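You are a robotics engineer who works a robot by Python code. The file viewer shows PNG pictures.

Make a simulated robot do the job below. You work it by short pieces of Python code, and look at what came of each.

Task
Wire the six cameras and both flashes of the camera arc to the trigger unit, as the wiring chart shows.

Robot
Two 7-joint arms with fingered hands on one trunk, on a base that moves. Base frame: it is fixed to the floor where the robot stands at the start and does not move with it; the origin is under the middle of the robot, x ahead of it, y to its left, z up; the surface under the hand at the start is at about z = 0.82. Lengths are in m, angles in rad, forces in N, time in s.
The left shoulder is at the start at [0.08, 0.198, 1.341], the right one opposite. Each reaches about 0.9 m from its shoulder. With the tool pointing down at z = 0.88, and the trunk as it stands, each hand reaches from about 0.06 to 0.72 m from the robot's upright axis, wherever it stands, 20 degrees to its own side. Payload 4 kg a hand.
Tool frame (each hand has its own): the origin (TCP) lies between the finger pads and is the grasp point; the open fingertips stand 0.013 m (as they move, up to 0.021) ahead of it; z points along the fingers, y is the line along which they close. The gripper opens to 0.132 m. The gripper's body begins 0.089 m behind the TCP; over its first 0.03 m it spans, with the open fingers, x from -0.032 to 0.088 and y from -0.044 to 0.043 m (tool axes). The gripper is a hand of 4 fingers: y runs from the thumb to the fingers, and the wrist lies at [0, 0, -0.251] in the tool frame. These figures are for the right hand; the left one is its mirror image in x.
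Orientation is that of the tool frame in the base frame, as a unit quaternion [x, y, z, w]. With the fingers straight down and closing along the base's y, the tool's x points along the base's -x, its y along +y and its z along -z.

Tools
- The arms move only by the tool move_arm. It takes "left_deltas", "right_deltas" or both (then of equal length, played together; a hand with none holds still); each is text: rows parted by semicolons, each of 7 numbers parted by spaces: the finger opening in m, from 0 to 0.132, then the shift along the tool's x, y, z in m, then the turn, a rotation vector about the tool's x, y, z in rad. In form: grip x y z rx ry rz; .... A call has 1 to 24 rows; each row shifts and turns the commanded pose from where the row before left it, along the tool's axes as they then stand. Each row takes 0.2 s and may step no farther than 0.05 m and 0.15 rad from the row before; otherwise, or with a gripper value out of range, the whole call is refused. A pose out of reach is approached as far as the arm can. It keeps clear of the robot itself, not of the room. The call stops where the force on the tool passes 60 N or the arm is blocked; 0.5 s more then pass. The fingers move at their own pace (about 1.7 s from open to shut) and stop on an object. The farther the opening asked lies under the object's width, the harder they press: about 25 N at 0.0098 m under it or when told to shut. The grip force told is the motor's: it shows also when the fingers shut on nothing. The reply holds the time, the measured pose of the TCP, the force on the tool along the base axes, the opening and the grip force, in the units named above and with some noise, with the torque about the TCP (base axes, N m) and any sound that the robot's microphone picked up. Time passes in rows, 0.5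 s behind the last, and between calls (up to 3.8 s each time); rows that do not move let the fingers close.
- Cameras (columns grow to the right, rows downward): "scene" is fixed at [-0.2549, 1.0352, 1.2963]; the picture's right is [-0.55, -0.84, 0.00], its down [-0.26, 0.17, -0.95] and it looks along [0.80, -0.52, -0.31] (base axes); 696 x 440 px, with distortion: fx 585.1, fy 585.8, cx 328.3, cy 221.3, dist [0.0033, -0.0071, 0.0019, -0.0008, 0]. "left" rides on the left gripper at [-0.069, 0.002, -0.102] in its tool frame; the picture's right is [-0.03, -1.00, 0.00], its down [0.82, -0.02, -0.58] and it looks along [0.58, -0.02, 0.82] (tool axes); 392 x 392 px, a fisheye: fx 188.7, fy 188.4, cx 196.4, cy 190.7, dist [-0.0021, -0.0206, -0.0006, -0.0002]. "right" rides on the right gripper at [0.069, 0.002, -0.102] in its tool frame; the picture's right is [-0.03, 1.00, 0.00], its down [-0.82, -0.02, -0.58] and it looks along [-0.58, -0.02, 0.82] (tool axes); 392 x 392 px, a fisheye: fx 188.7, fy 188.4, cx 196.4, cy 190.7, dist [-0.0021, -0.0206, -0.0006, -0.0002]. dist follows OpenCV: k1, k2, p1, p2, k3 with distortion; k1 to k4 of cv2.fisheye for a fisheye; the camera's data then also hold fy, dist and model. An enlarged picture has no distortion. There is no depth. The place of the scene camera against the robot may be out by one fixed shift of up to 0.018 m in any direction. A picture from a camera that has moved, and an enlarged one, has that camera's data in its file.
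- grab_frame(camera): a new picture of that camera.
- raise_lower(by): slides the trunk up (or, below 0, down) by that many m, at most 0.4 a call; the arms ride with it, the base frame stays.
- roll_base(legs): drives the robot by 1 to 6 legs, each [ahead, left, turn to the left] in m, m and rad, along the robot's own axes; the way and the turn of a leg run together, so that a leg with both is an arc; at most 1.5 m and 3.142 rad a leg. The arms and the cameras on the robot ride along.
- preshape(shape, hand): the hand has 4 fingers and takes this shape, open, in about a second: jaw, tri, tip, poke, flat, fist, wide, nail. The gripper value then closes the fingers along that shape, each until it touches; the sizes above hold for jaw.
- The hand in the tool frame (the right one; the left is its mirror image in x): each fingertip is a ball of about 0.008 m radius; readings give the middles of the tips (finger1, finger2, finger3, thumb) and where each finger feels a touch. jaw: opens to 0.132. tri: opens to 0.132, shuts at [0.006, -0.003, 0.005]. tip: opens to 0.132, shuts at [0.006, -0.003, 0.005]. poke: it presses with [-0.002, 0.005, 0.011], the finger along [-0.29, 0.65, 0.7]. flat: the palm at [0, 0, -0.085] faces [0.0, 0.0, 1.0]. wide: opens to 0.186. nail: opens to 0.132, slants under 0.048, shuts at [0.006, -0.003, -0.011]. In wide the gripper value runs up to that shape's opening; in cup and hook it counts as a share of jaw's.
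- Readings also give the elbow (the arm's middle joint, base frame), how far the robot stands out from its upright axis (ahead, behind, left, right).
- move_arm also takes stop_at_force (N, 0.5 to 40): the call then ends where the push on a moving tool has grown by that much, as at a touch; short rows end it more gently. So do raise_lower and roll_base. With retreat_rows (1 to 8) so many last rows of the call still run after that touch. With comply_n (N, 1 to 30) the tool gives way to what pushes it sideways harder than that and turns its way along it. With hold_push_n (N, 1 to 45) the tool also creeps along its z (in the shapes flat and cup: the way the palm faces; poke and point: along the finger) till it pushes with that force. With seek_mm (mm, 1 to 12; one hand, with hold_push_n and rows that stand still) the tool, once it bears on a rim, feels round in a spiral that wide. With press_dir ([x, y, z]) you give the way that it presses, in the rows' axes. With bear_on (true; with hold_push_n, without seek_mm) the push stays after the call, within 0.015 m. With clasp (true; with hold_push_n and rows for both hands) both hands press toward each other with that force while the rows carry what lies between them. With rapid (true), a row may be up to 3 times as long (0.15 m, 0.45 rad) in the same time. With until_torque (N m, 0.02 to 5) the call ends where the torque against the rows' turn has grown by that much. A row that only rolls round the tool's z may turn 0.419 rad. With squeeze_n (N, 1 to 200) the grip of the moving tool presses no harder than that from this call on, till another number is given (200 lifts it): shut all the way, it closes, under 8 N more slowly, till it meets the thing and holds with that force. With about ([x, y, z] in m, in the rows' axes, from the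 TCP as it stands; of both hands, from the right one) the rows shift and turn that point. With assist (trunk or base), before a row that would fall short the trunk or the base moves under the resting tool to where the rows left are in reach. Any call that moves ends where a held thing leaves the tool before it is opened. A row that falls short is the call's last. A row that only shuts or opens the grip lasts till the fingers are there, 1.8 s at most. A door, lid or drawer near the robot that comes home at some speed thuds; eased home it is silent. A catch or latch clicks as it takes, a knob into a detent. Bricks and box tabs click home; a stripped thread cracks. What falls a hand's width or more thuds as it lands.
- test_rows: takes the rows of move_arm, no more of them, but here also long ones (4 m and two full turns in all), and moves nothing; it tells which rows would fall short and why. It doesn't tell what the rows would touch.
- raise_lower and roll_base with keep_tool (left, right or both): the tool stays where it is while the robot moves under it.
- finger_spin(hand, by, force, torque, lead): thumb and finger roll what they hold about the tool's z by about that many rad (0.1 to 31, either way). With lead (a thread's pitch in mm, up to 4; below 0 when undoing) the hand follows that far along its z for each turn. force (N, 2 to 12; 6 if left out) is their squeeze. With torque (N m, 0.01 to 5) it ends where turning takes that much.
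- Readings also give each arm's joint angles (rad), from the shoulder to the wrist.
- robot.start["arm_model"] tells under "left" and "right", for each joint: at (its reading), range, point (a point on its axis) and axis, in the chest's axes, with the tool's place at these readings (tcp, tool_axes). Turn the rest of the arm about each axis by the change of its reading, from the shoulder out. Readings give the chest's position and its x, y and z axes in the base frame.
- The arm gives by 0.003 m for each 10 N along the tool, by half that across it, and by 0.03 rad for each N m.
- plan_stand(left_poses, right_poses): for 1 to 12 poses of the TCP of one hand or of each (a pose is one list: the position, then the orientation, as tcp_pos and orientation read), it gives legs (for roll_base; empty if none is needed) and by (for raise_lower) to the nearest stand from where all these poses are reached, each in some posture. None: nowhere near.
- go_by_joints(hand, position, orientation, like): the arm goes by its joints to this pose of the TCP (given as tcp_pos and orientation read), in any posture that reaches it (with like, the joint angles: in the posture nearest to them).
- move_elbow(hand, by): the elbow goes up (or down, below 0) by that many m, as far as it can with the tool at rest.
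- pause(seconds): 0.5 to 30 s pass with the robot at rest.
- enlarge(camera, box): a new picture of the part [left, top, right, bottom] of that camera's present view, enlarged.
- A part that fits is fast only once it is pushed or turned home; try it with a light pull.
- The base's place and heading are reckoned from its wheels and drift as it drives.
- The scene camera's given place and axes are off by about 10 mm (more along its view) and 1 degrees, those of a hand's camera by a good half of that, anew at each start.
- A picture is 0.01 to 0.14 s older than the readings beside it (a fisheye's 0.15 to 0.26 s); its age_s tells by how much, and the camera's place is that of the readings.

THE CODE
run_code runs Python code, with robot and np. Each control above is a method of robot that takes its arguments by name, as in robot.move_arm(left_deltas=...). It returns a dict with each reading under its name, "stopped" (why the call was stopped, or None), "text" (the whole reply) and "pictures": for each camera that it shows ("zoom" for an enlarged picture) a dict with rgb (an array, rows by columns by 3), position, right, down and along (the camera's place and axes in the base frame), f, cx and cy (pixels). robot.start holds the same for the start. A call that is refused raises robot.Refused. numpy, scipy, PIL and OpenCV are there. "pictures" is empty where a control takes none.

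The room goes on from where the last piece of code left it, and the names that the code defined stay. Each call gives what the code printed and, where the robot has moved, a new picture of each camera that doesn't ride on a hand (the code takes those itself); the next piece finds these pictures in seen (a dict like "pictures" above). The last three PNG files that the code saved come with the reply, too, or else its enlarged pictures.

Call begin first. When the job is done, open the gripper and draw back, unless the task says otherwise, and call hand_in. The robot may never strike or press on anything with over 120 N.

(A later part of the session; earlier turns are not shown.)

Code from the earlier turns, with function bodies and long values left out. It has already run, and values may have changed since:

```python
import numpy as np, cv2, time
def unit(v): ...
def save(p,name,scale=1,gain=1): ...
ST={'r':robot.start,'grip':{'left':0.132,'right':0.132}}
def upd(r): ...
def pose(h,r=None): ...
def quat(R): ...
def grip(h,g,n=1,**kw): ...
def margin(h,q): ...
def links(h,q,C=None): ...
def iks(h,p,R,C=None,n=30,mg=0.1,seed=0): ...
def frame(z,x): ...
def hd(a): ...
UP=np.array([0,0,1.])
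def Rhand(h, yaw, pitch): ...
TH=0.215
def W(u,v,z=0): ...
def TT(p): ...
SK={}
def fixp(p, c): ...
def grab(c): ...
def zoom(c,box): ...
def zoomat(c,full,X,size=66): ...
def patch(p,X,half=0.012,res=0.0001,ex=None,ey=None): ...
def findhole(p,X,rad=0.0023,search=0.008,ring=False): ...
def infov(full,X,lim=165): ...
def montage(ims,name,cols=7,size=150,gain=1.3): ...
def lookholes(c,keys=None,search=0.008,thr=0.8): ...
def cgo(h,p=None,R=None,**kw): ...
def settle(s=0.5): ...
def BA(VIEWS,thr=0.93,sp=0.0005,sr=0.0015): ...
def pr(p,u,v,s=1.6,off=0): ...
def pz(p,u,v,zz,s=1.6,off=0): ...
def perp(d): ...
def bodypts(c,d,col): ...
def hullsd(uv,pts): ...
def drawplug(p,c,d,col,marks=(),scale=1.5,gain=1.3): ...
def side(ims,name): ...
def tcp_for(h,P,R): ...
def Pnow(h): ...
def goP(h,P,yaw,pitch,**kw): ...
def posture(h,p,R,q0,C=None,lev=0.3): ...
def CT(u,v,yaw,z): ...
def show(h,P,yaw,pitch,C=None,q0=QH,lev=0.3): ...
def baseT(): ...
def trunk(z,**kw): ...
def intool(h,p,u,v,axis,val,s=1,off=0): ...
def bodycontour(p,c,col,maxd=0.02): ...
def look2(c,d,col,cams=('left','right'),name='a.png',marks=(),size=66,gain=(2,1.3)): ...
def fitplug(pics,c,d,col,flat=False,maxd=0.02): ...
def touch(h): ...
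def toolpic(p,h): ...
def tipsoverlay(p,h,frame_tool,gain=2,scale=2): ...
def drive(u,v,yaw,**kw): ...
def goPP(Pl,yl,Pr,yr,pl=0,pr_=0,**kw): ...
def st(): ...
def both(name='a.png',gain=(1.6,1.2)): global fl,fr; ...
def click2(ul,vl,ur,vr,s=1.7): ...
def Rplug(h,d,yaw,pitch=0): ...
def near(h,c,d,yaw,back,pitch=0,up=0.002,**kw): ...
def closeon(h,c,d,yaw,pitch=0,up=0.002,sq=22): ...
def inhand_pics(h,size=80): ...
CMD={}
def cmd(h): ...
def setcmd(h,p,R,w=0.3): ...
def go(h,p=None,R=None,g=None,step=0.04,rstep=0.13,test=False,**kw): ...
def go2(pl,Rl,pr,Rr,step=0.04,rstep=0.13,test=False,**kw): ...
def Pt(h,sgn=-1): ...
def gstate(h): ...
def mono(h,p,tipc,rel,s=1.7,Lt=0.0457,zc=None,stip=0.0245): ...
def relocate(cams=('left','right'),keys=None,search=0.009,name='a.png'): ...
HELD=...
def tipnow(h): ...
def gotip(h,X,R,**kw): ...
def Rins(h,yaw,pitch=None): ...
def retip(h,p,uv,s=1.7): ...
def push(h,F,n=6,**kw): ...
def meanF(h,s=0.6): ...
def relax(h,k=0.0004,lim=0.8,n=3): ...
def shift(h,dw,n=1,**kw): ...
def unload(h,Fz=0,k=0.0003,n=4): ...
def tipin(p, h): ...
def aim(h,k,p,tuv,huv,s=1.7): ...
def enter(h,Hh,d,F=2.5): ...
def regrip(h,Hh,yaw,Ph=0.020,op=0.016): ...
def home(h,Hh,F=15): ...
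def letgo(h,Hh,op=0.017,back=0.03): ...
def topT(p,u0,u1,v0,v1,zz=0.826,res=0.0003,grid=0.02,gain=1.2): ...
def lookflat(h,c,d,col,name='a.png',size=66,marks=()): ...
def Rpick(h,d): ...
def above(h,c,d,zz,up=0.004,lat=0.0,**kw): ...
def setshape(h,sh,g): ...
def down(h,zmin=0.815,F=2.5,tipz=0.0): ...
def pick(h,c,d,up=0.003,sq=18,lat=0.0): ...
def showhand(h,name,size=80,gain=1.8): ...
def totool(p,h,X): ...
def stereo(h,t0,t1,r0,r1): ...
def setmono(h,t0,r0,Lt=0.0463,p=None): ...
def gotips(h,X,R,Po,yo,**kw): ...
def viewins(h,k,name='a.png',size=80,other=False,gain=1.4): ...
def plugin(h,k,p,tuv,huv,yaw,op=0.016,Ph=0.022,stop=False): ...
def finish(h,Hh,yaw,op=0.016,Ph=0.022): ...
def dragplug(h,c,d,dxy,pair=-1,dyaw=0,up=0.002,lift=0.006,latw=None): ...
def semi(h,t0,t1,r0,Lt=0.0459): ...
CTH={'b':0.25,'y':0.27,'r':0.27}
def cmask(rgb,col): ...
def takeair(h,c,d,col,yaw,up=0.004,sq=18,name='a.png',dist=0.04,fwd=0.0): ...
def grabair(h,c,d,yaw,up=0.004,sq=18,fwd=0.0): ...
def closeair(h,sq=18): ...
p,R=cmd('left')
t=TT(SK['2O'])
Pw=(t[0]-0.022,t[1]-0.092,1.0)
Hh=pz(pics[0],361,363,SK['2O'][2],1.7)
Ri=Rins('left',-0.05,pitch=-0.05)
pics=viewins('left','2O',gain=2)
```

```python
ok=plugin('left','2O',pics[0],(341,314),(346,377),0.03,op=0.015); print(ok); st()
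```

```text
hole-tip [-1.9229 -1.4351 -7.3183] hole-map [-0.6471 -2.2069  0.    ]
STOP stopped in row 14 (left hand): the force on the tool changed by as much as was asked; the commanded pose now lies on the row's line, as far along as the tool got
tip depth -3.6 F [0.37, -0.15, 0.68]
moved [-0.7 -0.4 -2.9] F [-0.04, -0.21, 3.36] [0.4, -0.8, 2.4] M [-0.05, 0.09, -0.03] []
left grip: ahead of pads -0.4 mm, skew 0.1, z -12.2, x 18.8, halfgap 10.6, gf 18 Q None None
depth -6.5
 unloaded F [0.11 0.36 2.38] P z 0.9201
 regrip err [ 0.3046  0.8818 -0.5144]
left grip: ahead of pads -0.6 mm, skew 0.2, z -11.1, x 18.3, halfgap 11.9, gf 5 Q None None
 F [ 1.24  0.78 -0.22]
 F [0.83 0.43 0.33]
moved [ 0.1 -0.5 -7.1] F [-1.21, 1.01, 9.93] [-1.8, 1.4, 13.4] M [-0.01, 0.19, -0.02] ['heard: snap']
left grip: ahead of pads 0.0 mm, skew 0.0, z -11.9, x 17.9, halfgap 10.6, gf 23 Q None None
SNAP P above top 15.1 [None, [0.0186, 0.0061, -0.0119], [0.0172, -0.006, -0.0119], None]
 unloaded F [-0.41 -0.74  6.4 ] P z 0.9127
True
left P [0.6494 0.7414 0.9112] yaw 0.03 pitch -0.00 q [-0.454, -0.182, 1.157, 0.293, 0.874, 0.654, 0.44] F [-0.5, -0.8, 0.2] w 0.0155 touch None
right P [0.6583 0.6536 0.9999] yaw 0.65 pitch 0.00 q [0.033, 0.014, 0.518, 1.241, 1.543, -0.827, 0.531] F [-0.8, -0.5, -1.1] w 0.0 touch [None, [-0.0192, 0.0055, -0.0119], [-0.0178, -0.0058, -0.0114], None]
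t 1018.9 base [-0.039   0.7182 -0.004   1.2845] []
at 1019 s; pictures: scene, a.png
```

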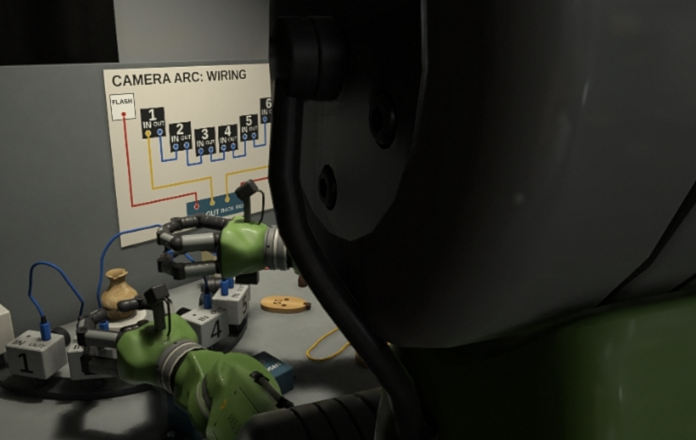

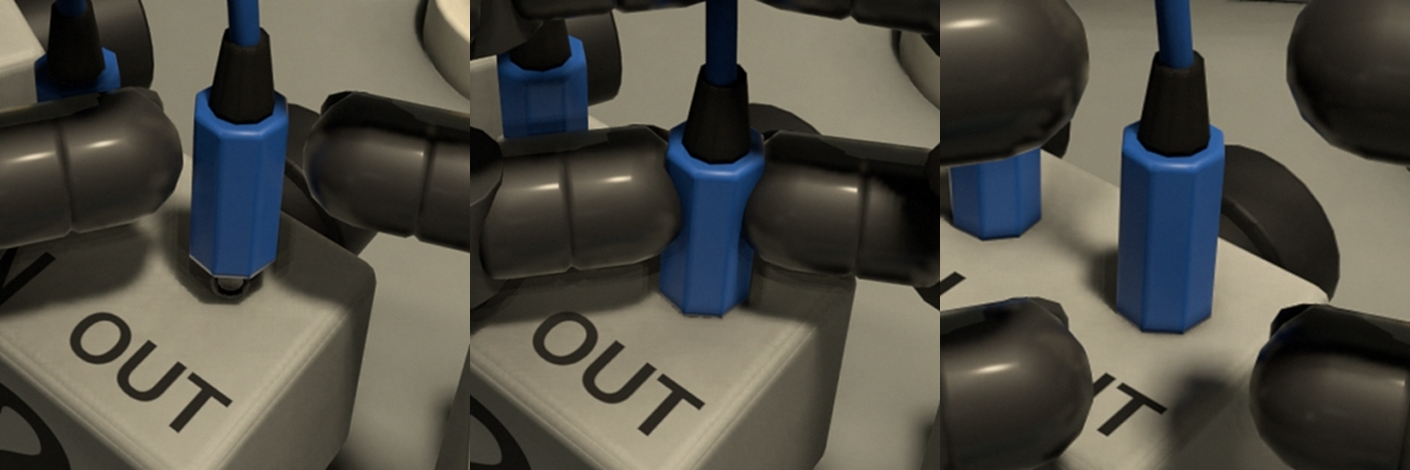

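```python
goP('left',(0.625,0.755,0.925),0.0,0,step=0.01)
goP('left',(0.60,0.85,0.96),-0.3,0,step=0.02,rstep=0.08)
goP('left',(0.61,0.88,1.02),-0.5,0,step=0.02,rstep=0.08)
Ri=Rins('right',0.12)
gotip('right',SK['3I']+0.05*UP-0.01*hd(TH),Ri); gotip('right',SK['3I']+0.007*UP,Ri); settle()
st(); gstate('right'); both('b.png')
pics=viewins('right','3I')
```

```text
left P [0.611  0.8798 1.0197] yaw -0.50 pitch 0.01 q [0.215, -0.075, 0.346, 1.656, 1.421, -0.911, 0.759] F [-1.2, 0.4, -0.3] w 0.0155 touch None
right P [0.6594 0.6996 0.9332] yaw 0.12 pitch -0.05 q [-0.375, -0.204, 1.047, 0.511, 0.663, 0.422, 0.747] F [-0.4, -0.7, -0.1] w 0.0 touch [None, [-0.0188, 0.0066, -0.0118], [-0.0174, -0.006, -0.0123], None]
t 1029.1 base [-0.039   0.7182 -0.004   1.2888] []
right grip: ahead of pads -0.5 mm, skew 0.5, z -12.1, x -18.1, halfgap 11.1, gf 18 Q None None
at 1029 s; pictures: scene, b.png, a.png
```

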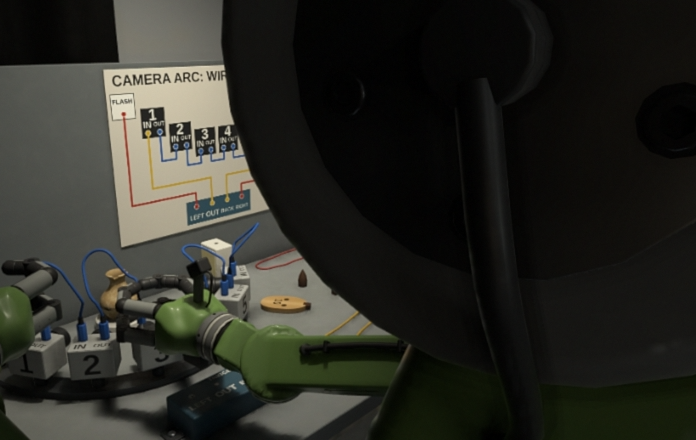

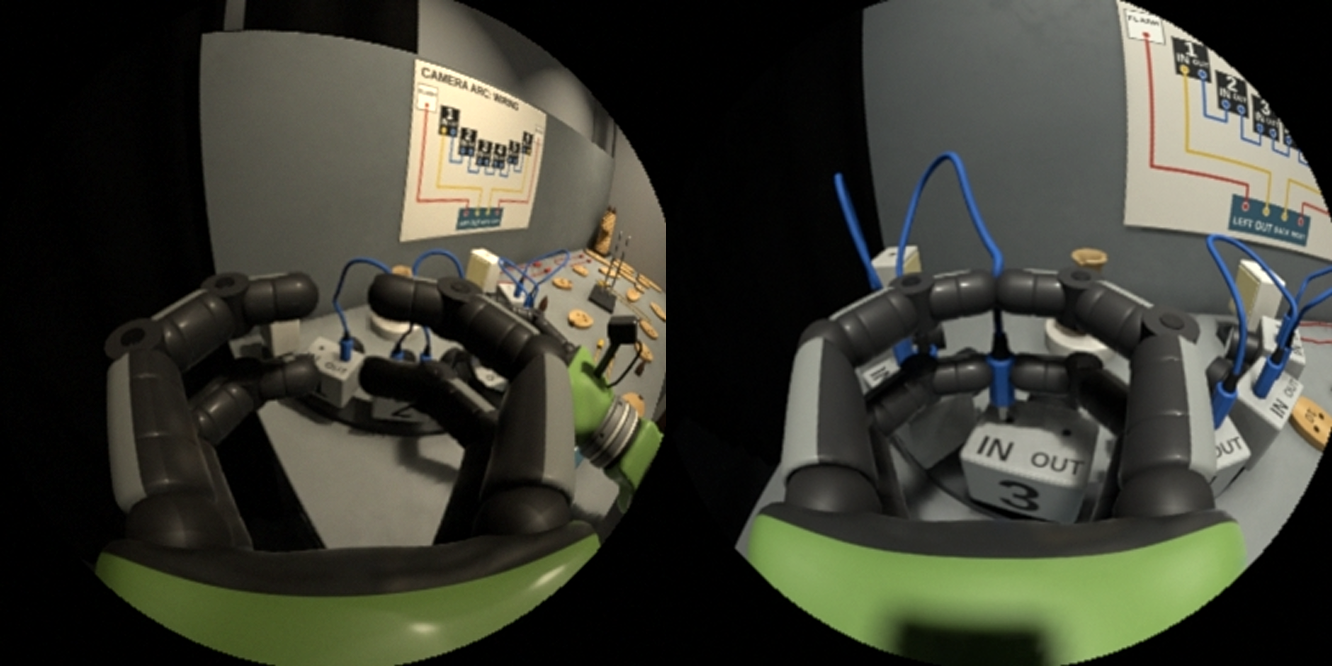

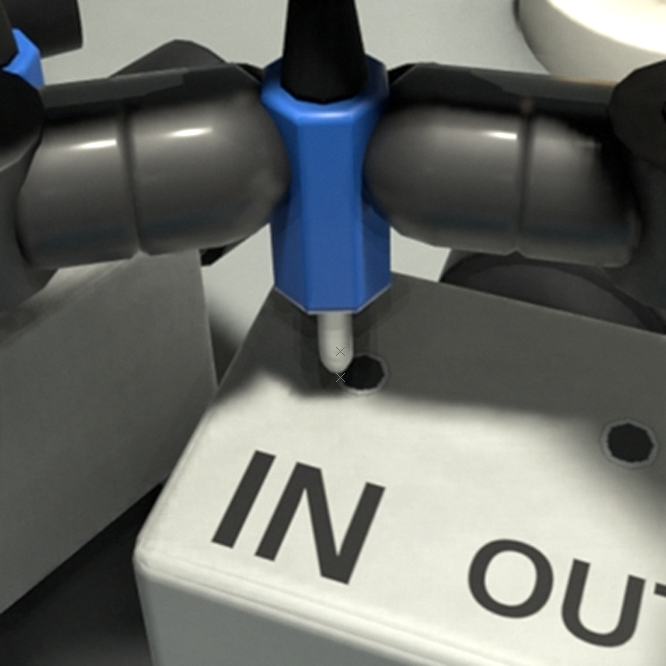

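```python
def plugin(h,k,p,tuv,huv,yaw,op=0.016,Ph=0.022,need=0.004,stop=False):
    z0=Pnow(h)[2]
    Hh,d=aim(h,k,p,tuv,huv); enter(h,Hh,d); ST['H']=Hh
    push(h,5,n=6); dz=-d[2]-(z0-Pnow(h)[2]); print('depth %.1f'%(dz*1000),'P above top %.1f'%((Pnow(h)[2]-Hh[2])*1000))
    if dz>-need or stop:
        print('NOT IN' if dz>-need else 'in'); globals()['pics']=viewins(h,k); return False
    return finish(h,Hh,yaw,op,Ph)
ok=plugin('right','3I',pics[0],(336,357),(362,373),0.12,op=0.015); print(ok); st()
```

```text
hole-tip [ 2.1562 -1.9713 -4.1793] hole-map [ 1.2522 -2.1002  0.    ]
STOP stopped in row 10 (right hand): the force on the tool changed by as much as was asked; the commanded pose now lies on the row's line, as far along as the tool got
tip depth -0.2 F [-0.67, -0.24, 0.2]
moved [-0.7 -2.  -2.6] F [-0.73, -0.18, 3.43] [-1.5, -0.9, 2.2] M [-0.02, 0.01, -0.02] []
right grip: ahead of pads -0.7 mm, skew 0.1, z -12.2, x -18.6, halfgap 11.1, gf 18 Q None None
depth -4.6 P above top 27.2
 unloaded F [-0.45 -0.05  2.69] P z 0.9238
 regrip err [-0.8811 -1.56    0.259 ]
right grip: ahead of pads -0.2 mm, skew -1.4, z -11.3, x -17.8, halfgap 12.3, gf 5 Q None None
 F [0.58 0.92 0.08]
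moved [ 0.2  1.7 -7.8] F [-0.19, 0.6, 9.6] [0.0, 0.2, 15.8] M [-0.05, 0.17, 0.0] ['heard: snap']
right grip: ahead of pads 0.3 mm, skew 0.0, z -11.9, x -18.2, halfgap 10.7, gf 23 Q None None
SNAP P above top 15.1 [None, [-0.0182, 0.0052, -0.0119], [-0.0182, -0.0059, -0.0119], None]
 unloaded F [0.71 0.27 7.54] P z 0.9128
True
left P [0.6107 0.8798 1.0206] yaw -0.50 pitch 0.01 q [0.215, -0.075, 0.346, 1.656, 1.421, -0.911, 0.759] F [0.1, -0.7, 0.2] w 0.0155 touch None
right P [0.6303 0.6936 0.912 ] yaw 0.12 pitch -0.00 q [-0.389, -0.332, 1.124, 0.529, 0.717, 0.424, 0.674] F [-0.1, 0.1, 0.6] w 0.0159 touch None
t 1052.4 base [-0.039   0.7182 -0.004   1.2892] []
at 1052 s; pictures: scene, a.png
```

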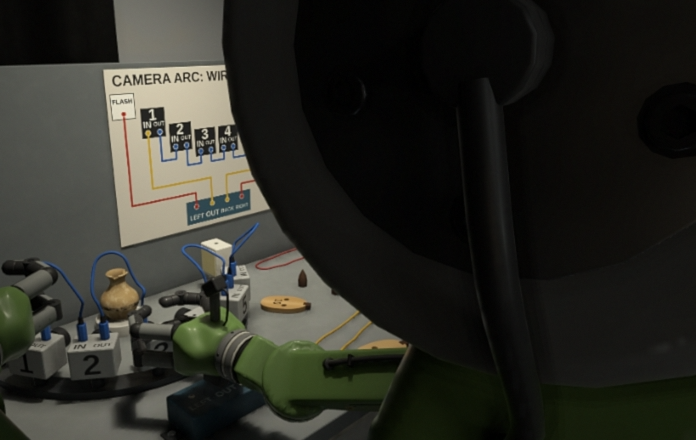

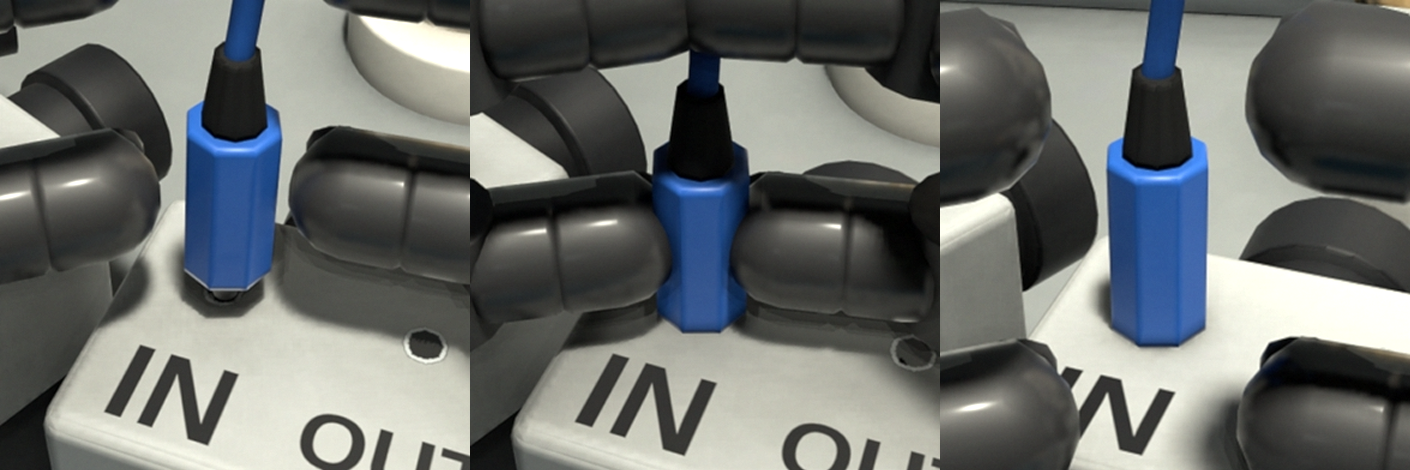

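```python
goP('right',(0.60,0.69,0.93),0.12,0,step=0.01)
goP('right',(0.58,0.64,1.04),0.2,0,step=0.02)
trunk(1.41); settle(); CMD.clear()
goP('left',(0.60,0.92,1.17),-0.2,0.2,step=0.03)
goP('right',(0.55,0.52,1.13),0.0,0.6,step=0.03)
goP('right',(0.40,0.45,1.05),-0.2,np.pi/2,step=0.03)
st()
drive(0.0,0.3,0.0); drive(0.10,0.17,0.0); CMD.clear()
R=Rhand('right',TH-np.pi/2,np.pi/2)
print(go('right',tcp_for('right',W(0.456,-0.40,0.95),R),R,test=True))
st(); both('a.png')
```

```text
Traceback (most recent call last):
  File "code147", line 5, in <module>
    goP('right',(0.55,0.52,1.13),0.0,0.6,step=0.03)
    ~~~^^^^^^^^^^^^^^^^^^^^^^^^^^^^^^^^^^^^^^^^^^^^
  File "code33", line 3, in goP
    R=Rhand(h,TH+yaw,pitch); return cgo(h,tcp_for(h,W(*P),R),R,**kw)
                                    ~~~^^^^^^^^^^^^^^^^^^^^^^^^^^^^^
RuntimeError: right hand would fall short: row 2 (row 2: joint 3, 5 at its end (1 is at the shoulder); short by 0.027 m and 0.122 rad; another posture of the arm reaches the last pose; with assist the robot looks for a place from which the rows are in reach)
right fingertips at the last pose, as now bent (base frame): [[0.445, 0.614, 1.16], [0.425, 0.609, 1.13], [0.419, 0.641, 1.13], [0.438, 0.645, 1.16]]
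at 1061 s; pictures: scene
```

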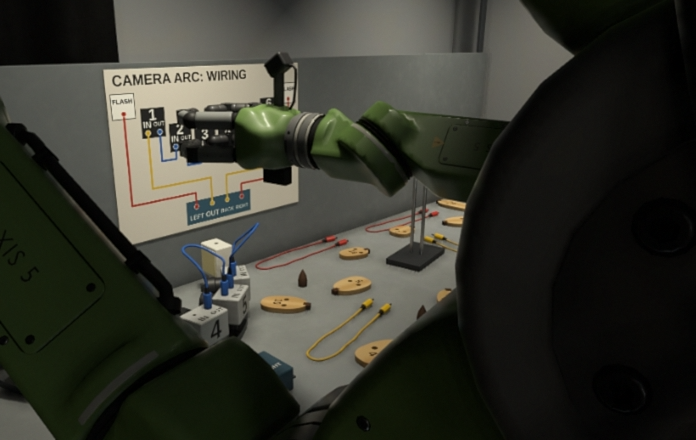

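```python
st()
show('right',(0.42,0.45,1.05),-0.2,np.pi/2,C=CT(*baseT()),q0=[0.065,-0.223,1.288,0.895,1.03,-2.562,2.541])
show('right',(0.58,0.64,1.16),0.2,0,C=CT(*baseT()),q0=[-0.2,-0.1,0.5,1.7,0.9,-0.6,1.1])
```

```text
left P [0.6    0.92   1.1731] yaw -0.20 pitch 0.20 q [0.147, -0.269, 0.674, 1.71, 0.726, -0.948, 1.412] F [0.5, 0.0, -0.1] w 0.0155 touch None
right P [0.5798 0.6391 1.1628] yaw 0.20 pitch 0.00 q [-0.225, -0.93, 1.655, 0.866, 2.278, 0.033, -0.723] F [-0.5, -0.1, 0.5] w 0.0159 touch None
t 1061.0 base [-0.0391  0.7182 -0.004   1.412 ] []
right (0.42, 0.45, 1.05) -0.2 q [ 0.17 -0.33  1.41  0.9   1.07 -2.61  2.67] err 0.0000 mg 0.25 elbow [0.15 0.5  1.21] wrist [0.44 0.45 1.29]
right (0.58, 0.64, 1.16) 0.2 q [-0.24 -0.35  0.58  1.71  0.01 -0.43  1.77] err 0.0000 mg 0.80 elbow [0.05 0.52 1.1 ] wrist [0.34 0.59 1.18]
at 1061 s; pictures: none, as the robot has not moved
```

```python
def byjoints(h,P,yaw,pitch,like):
    R=Rhand(h,TH+yaw,pitch); p=tcp_for(h,W(*P),R)
    r=upd(robot.go_by_joints(hand=h,position=[float(x) for x in p],orientation=[float(x) for x in quat(R)],like=like)); CMD.pop(h,None); print(r['stopped']); settle(); return r
byjoints('right',(0.56,0.56,1.15),0.0,0.5,[0.0,-0.4,1.0,1.4,0.6,-1.2,1.6]); st()
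goP('right',(0.42,0.45,1.05),-0.2,np.pi/2,step=0.03)
st()
drive(0.0,0.3,0.0); drive(0.10,0.17,0.0); CMD.clear()
R=Rhand('right',TH-np.pi/2,np.pi/2)
print(go('right',tcp_for('right',W(0.456,-0.40,0.95),R),R,test=True))
st(); both('a.png')
```

```text
None
left P [0.6001 0.9199 1.173 ] yaw -0.20 pitch 0.20 q [0.147, -0.3, 0.752, 1.674, 0.726, -0.96, 1.421] F [0.6, -0.2, 0.4] w 0.0155 touch None
right P [0.5601 0.5594 1.1492] yaw -0.01 pitch 0.50 q [-0.122, -0.826, 1.623, 1.166, 0.148, -1.052, 1.993] F [-0.6, -0.7, 0.5] w 0.0159 touch None
t 1064.9 base [-0.0391  0.7182 -0.004   1.403 ] []
left P [0.5992 0.919  1.1712] yaw -0.20 pitch 0.20 q [0.147, -0.319, 0.777, 1.655, 0.728, -0.942, 1.405] F [0.3, 0.5, -0.3] w 0.0155 touch None
right P [0.4212 0.4495 1.0489] yaw 0.90 pitch 1.57 q [0.187, -0.403, 1.595, 0.726, 0.965, -2.47, 2.541] F [0.4, 0.8, 0.3] w 0.0159 touch None
t 1067.2 base [-0.039   0.7182 -0.004   1.4068] []
base [-0.0036  0.3054 -0.007   1.407 ]
base [0.0979 0.1696 0.003  1.4074]
every row is in reach
right fingertips at the last pose, as now bent (base frame): [[0.52, -0.33, 0.953], [0.512, -0.294, 0.953], [0.542, -0.288, 0.953], [0.551, -0.323, 0.953]]
left P [0.7385 0.3765 1.1704] yaw -0.20 pitch 0.20 q [0.147, -0.318, 0.775, 1.651, 0.728, -0.941, 1.405] F [0.1, 0.2, 0.2] w 0.0155 touch None
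right P [ 0.5652 -0.0939  1.0503] yaw 2.16 pitch 1.57 q [0.187, -0.389, 1.595, 0.709, 0.97, -2.477, 2.545] F [0.2, 0.1, 0.6] w 0.0159 touch None
t 1073.3 base [0.0979 0.1696 0.003  1.4074] []
at 1073 s; pictures: scene, a.png
```

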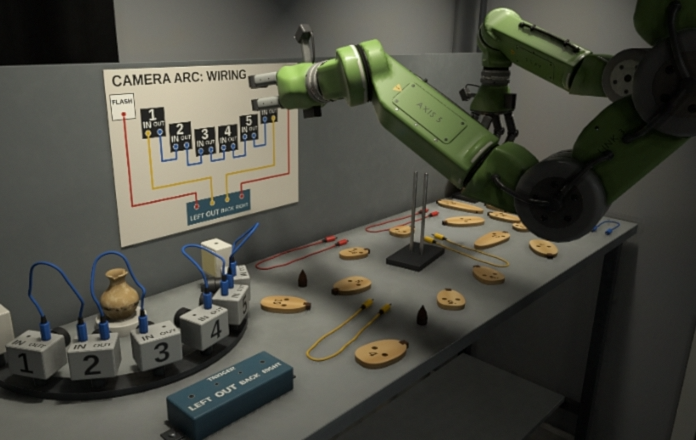

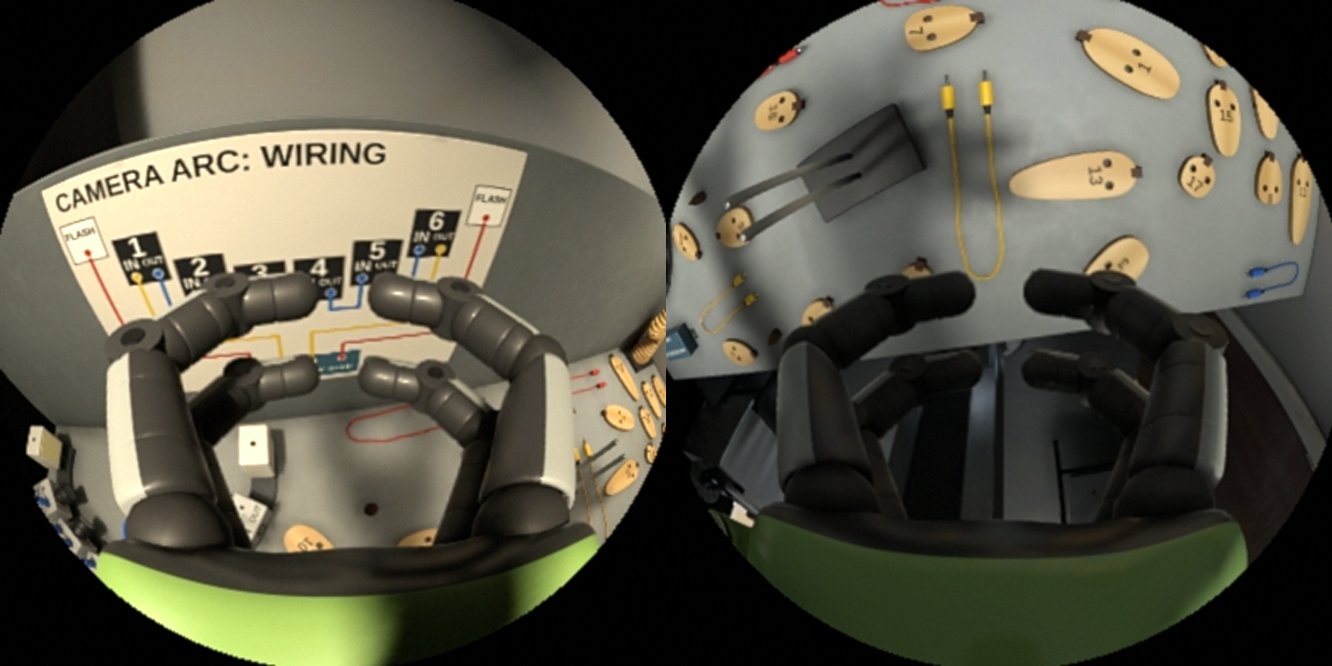

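```python
setshape('right','tip',0.021)
goP('right',(0.456,-0.36,0.95),-np.pi/2,np.pi/2,step=0.03); settle()
z=zoomat('right',grab('right'),W(0.46,-0.45,0.826),260)
save(topT(z,0.36,0.60,-0.62,-0.32,res=0.0004),'a.png'); st(); both('b.png')
```

```text
left P [0.7367 0.3764 1.1709] yaw -0.19 pitch 0.20 q [0.147, -0.332, 0.819, 1.635, 0.726, -0.955, 1.417] F [0.0, -0.2, 0.4] w 0.0155 touch None
right P [ 0.454  -0.3595  0.9482] yaw -2.47 pitch 1.57 q [0.911, -0.182, 1.295, 0.574, 0.703, -2.079, 2.946] F [-0.4, 0.3, 0.0] w 0.0199 touch None
t 1080.7 base [0.0979 0.1696 0.003  1.3995] []
at 1081 s; pictures: scene, a.png, b.png
```

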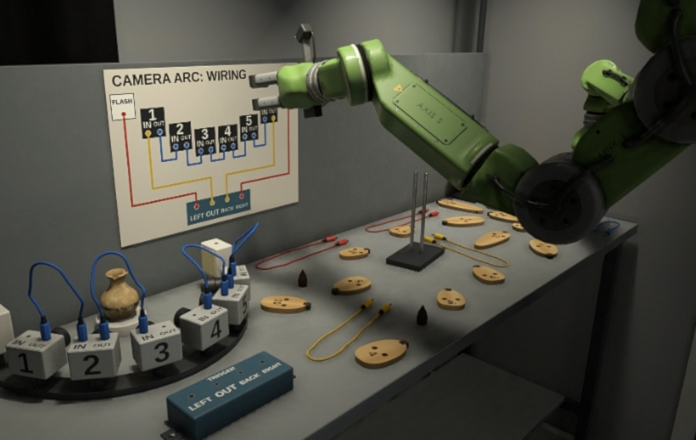

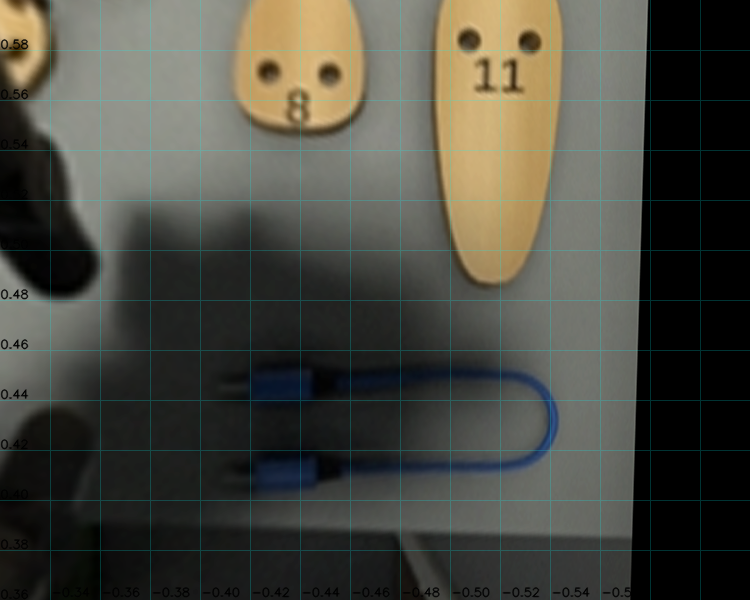

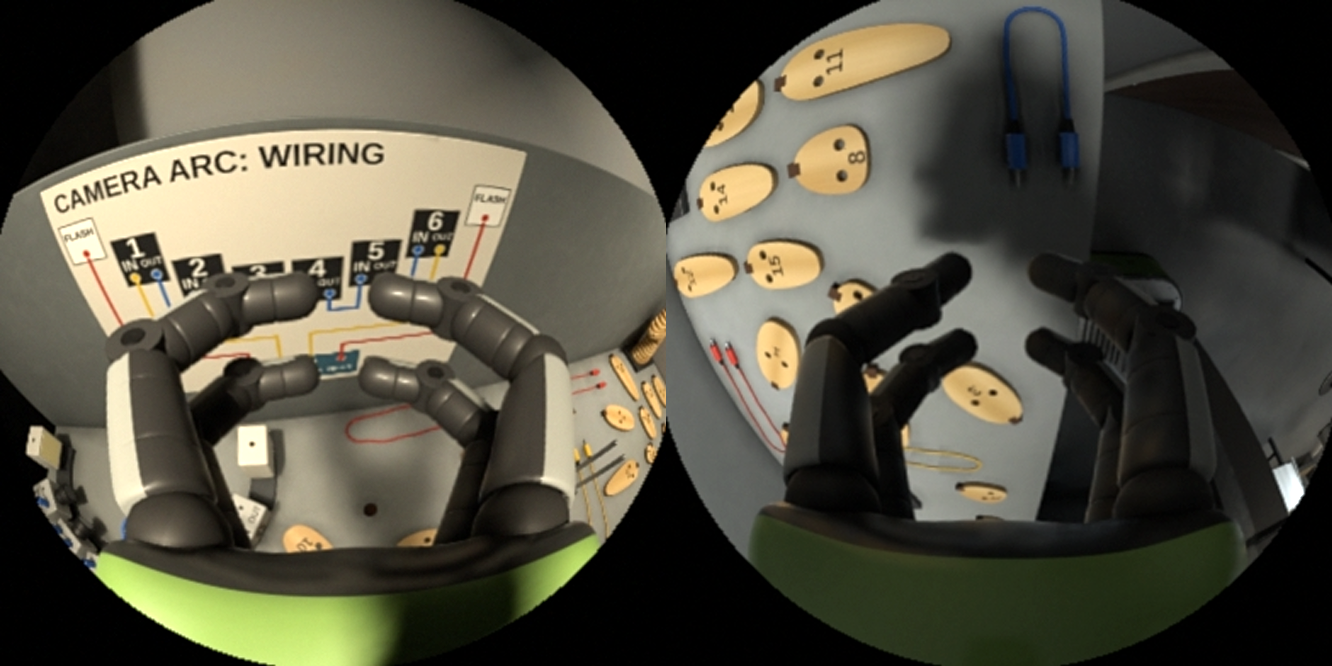

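```python
CTH['b']=0.22
c=W(0.446,-0.4324,0.8267); d=hd(TH+np.pi/2+0.03)
above('right',c,d,0.885,step=0.015,stop_at_force=10); settle()
c,d=lookflat('right',c,d,'b'); st()
```

```text
plug [ 0.4448 -0.4327  0.8267] [-0.0563  0.9984  0.    ] res 0.29
left P [0.7368 0.3761 1.1709] yaw -0.19 pitch 0.20 q [0.147, -0.332, 0.819, 1.635, 0.726, -0.955, 1.417] F [0.1, 0.1, 0.4] w 0.0155 touch None
right P [ 0.4476 -0.4371  0.8852] yaw -2.45 pitch 1.57 q [1.016, 0.218, 0.864, 0.415, 0.565, -1.806, 2.669] F [1.3, -0.3, -0.4] w 0.0199 touch None
t 1085.7 base [0.0979 0.1696 0.003  1.3995] []
at 1086 s; pictures: scene, a.png
```

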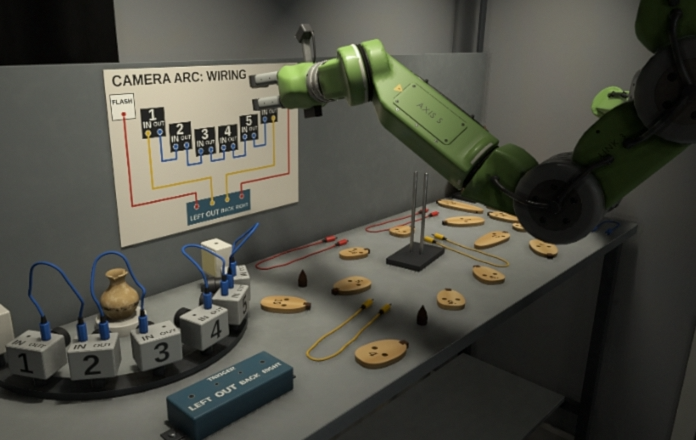

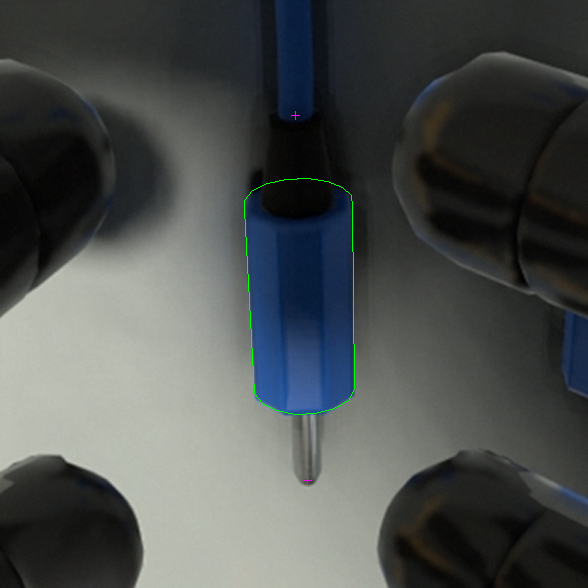

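```python
c2,d2=dragplug('right',c,d,W(0.032,0.014,0)-W(0,0,0),dyaw=0.0)
setshape('right','nail',0.019)
above('right',c2,d2,0.875,step=0.02); settle()
c,d=lookflat('right',c2,d2,'b'); both('b.png')
```

```text
STOP stopped in row 14 (right hand): the force on the tool changed by as much as was asked; the commanded pose now lies on the row's line, as far along as the tool got
P z 0.8285 [None, None, [-0.0173, -0.0169, 0.0146], None]
[None, [-0.0182, 0.0055, 0.0058], [-0.0182, -0.0068, 0.0075], None]
[None, [-0.0176, 0.0039, 0.0079], [-0.0178, -0.0061, 0.0081], None]
STOP stopped in row 5 (right hand): the force on the tool changed by as much as was asked; the commanded pose now lies on the row's line, as far along as the tool got
plug [ 0.4777 -0.4202  0.8267] [-0.0298  0.9996  0.    ] res 0.38
at 1105 s; pictures: scene, a.png, b.png
```

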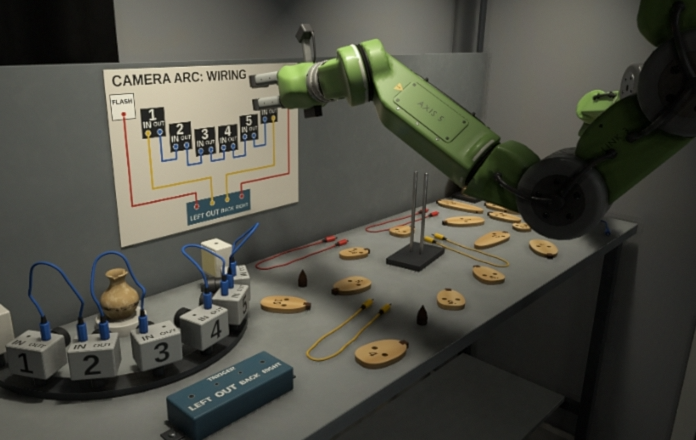

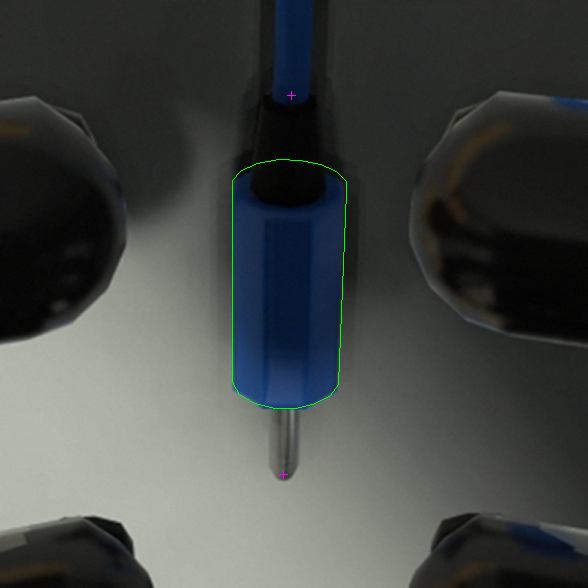

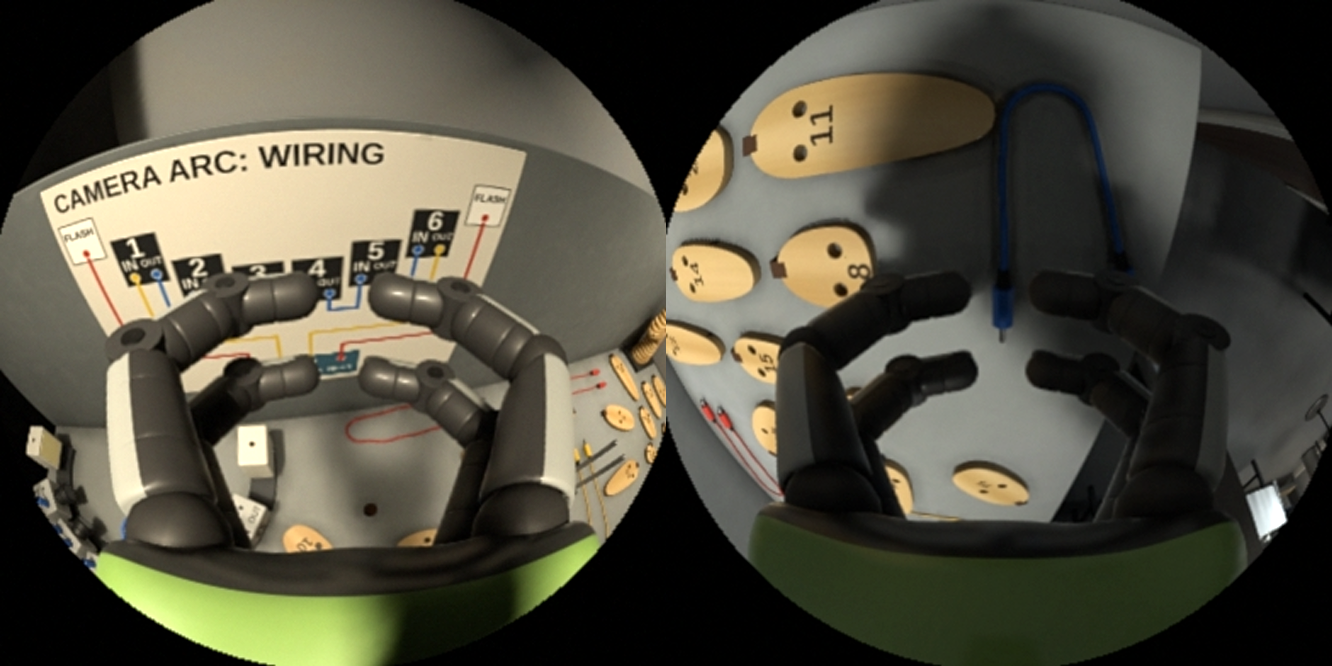

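```python
def pick(h,c,d,up=0.003,sq=18,lat=0.0,zok=0.8275):
    above(h,c,d,0.856,up=up,lat=lat,step=0.012); down(h)
    if Pnow(h)[2]>zok:
        p,R=pose(h); go(h,p+0.03*UP,R,step=0.01); raise RuntimeError('landed on something')
    grip(h,ST['grip'][h],n=2,hold_push_n=3); print('P z %.4f'%Pnow(h)[2],ST['r'].get(h+'_touch'))
    grip(h,0.0,n=3,squeeze_n=6,hold_push_n=3); gstate(h)
    grip(h,0.0,n=3,squeeze_n=sq,hold_push_n=3); gstate(h); CMD.pop(h,None)
    p,R=pose(h); go(h,p+0.016*UP,R,step=0.004); gstate(h); settle(1); gstate(h)
pick('right',c,d,up=0.004,lat=0.0)
showhand('right','a.png'); st()
```

```text
STOP stopped in row 16 (right hand): the force on the tool changed by as much as was asked; the commanded pose now lies on the row's line, as far along as the tool got
P z 0.8257 [None, [-0.0185, 0.0161, -0.0028], None, None]
P z 0.8256 [None, [-0.0191, 0.0163, -0.0033], None, None]
right NO GRIP [[0.0177, 0.0061, -0.0032], None, [-0.0174, -0.007, -0.0097], [0.0185, -0.0062, -0.0034]]
right grip: ahead of pads 0.5 mm, skew 0.4, z -11.9, x -18.7, halfgap 10.3, gf 18 Q [0.0188, 0.0063, -0.0027] [0.0167, -0.0059, -0.0028]
right grip: ahead of pads 0.9 mm, skew 1.0, z -11.5, x -18.8, halfgap 10.3, gf 18 Q None None
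right grip: ahead of pads 1.3 mm, skew 1.1, z -11.2, x -18.8, halfgap 10.3, gf 18 Q None None
left P [0.7367 0.3762 1.171 ] yaw -0.19 pitch 0.20 q [0.147, -0.344, 0.824, 1.621, 0.73, -0.932, 1.396] F [0.6, 0.2, -0.4] w 0.0155 touch None
right P [ 0.4788 -0.425   0.8399] yaw -1.66 pitch 1.57 q [0.953, 0.363, 0.658, 0.312, 0.469, -1.585, 2.632] F [-0.5, 0.5, 0.5] w 0.0006 touch [None, [-0.0194, 0.0057, -0.0106], [-0.0181, -0.0052, -0.0117], None]
t 1116.0 base [0.0979 0.1696 0.003  1.4048] []
at 1116 s; pictures: scene, a.png
```

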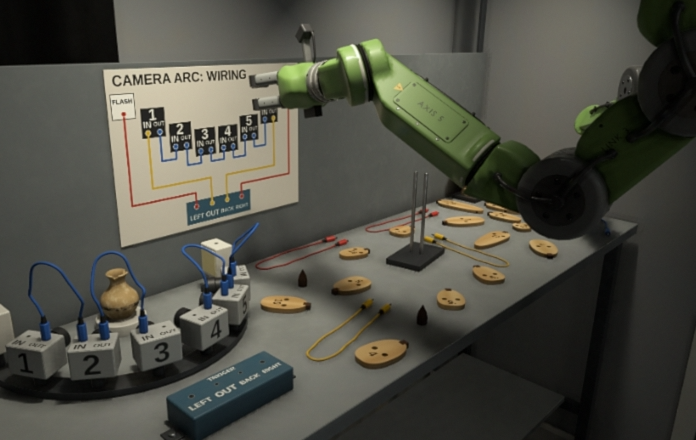

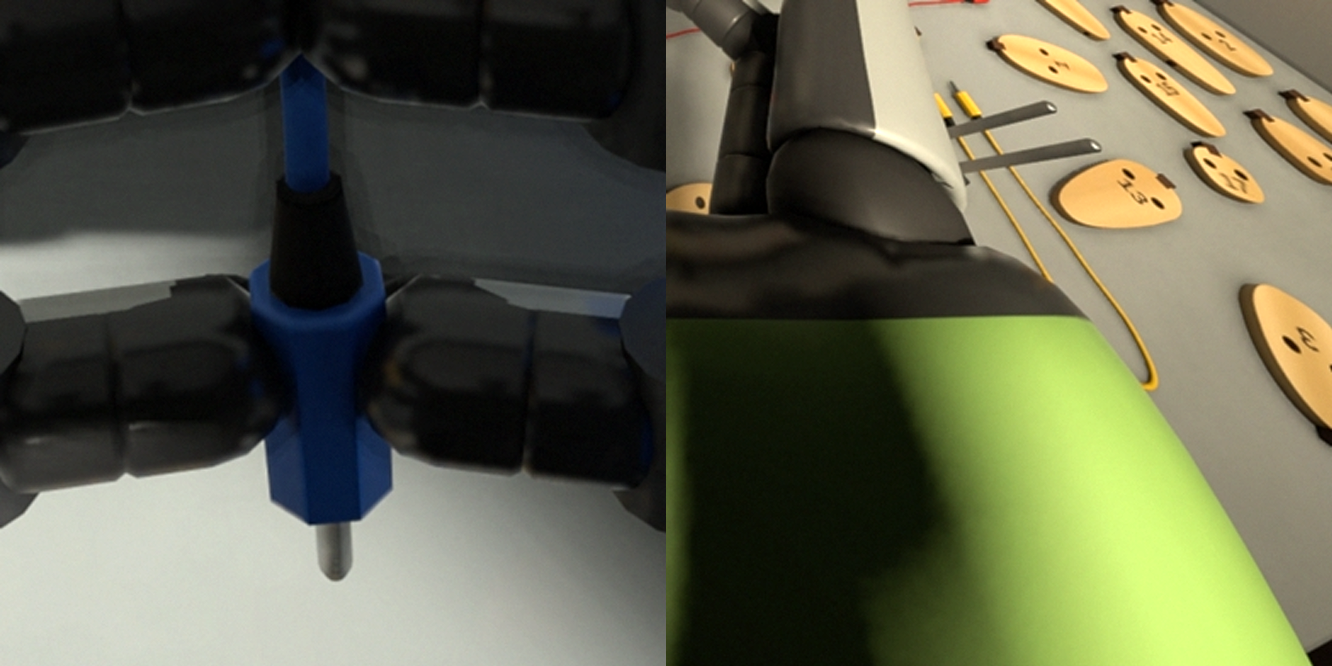

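```python
for i in range(4): settle(1.5); gstate('right')
showhand('right','a.png')
```

```text
right grip: ahead of pads 1.0 mm, skew -0.6, z -11.4, x -18.4, halfgap 10.3, gf 18 Q None None
right grip: ahead of pads 0.8 mm, skew 1.9, z -11.7, x -18.8, halfgap 10.3, gf 18 Q None None
right grip: ahead of pads 1.1 mm, skew 0.8, z -11.3, x -18.5, halfgap 10.3, gf 18 Q None None
right grip: ahead of pads 1.4 mm, skew 2.2, z -11.0, x -18.5, halfgap 10.3, gf 18 Q None None
at 1122 s; pictures: scene, a.png
```

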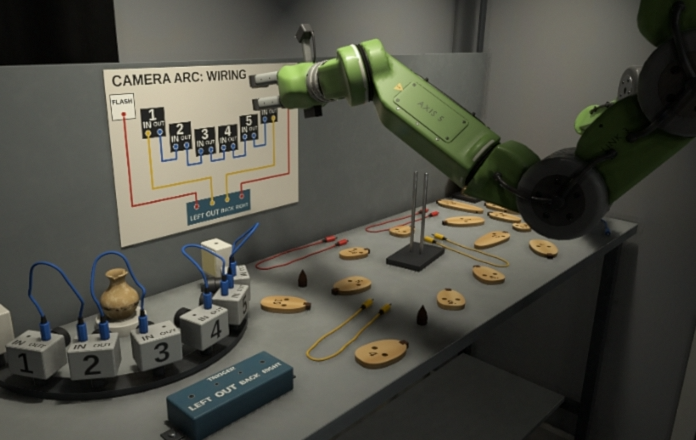

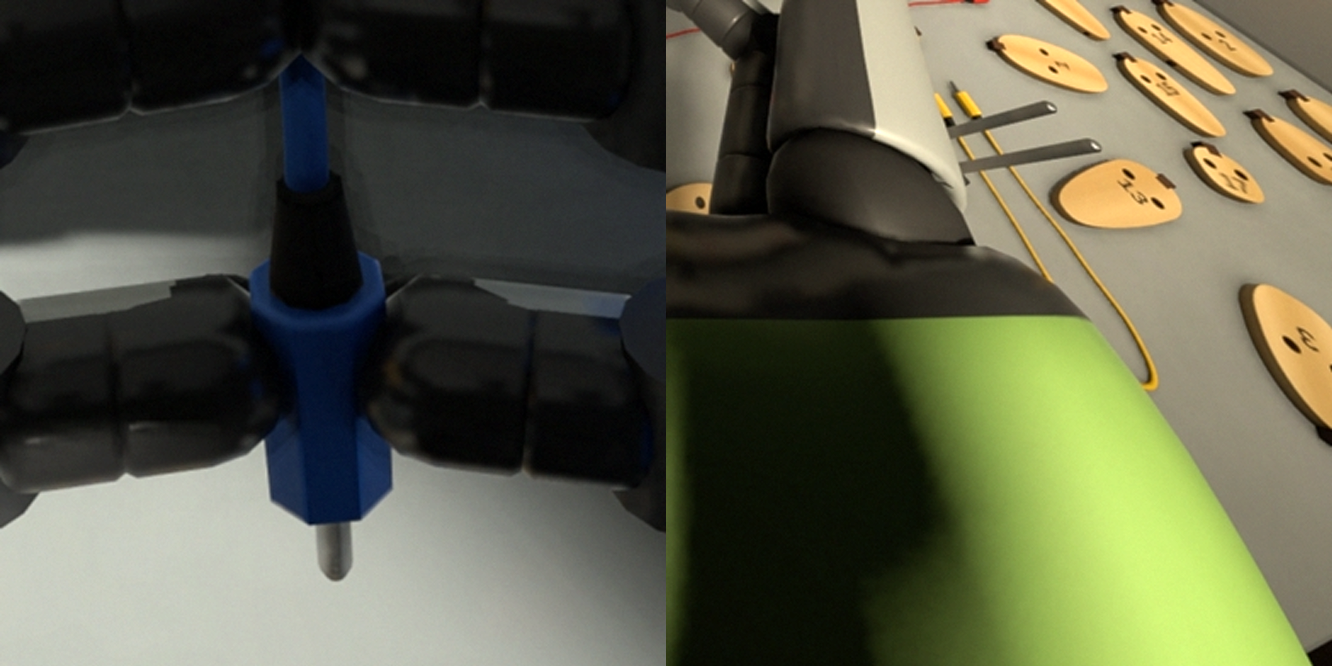

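```python
h='right'; p,R=pose(h); R=cmd(h)[1]; go(h,cmd(h)[0]+(W(0.008,0.004,0)-W(0,0,0)),R,step=0.005)
down(h)
grip(h,0.012,n=2,hold_push_n=3); grip(h,0.012,n=3,hold_push_n=3); print('P z %.4f'%Pnow(h)[2],ST['r'].get(h+'_touch'))
grip(h,0.0,n=3,squeeze_n=6,hold_push_n=3); gstate(h)
grip(h,0.0,n=3,squeeze_n=18,hold_push_n=3); gstate(h); CMD.pop(h,None)
p,R=pose(h); go(h,p+0.016*UP,R,step=0.004); gstate(h)
for i in range(3): settle(1); gstate(h)
showhand('right','a.png')
```

```text
STOP stopped in row 12 (right hand): the force on the tool changed by as much as was asked; the commanded pose now lies on the row's line, as far along as the tool got
P z 0.8249 [None, [-0.019, 0.0064, -0.0111], [-0.0183, -0.0052, -0.0116], [0.0177, -0.0053, -0.0026]]
P z 0.8246 [None, [-0.0181, 0.0122, -0.0026], [-0.0181, -0.0135, -0.0027], [0.0195, -0.0138, -0.0031]]
right grip: ahead of pads 1.6 mm, skew 0.5, z -9.2, x -18.2, halfgap 13.2, gf 6 Q [0.0183, 0.0065, -0.0009] [0.0151, -0.0023, -0.0013]
right grip: ahead of pads 1.4 mm, skew 2.0, z -10.5, x -18.4, halfgap 11.1, gf 18 Q [0.0178, 0.0064, -0.0033] [0.0196, -0.0058, -0.0033]
right grip: ahead of pads 2.3 mm, skew 0.0, z -9.6, x -18.4, halfgap 11.1, gf 18 Q None None
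right grip: ahead of pads 1.9 mm, skew 0.7, z -10.0, x -18.4, halfgap 11.1, gf 18 Q None None
right grip: ahead of pads 2.1 mm, skew -0.7, z -9.8, x -18.4, halfgap 11.1, gf 18 Q None None
right grip: ahead of pads 1.4 mm, skew 0.5, z -10.5, x -18.1, halfgap 11.1, gf 18 Q None None
at 1135 s; pictures: scene, a.png
```

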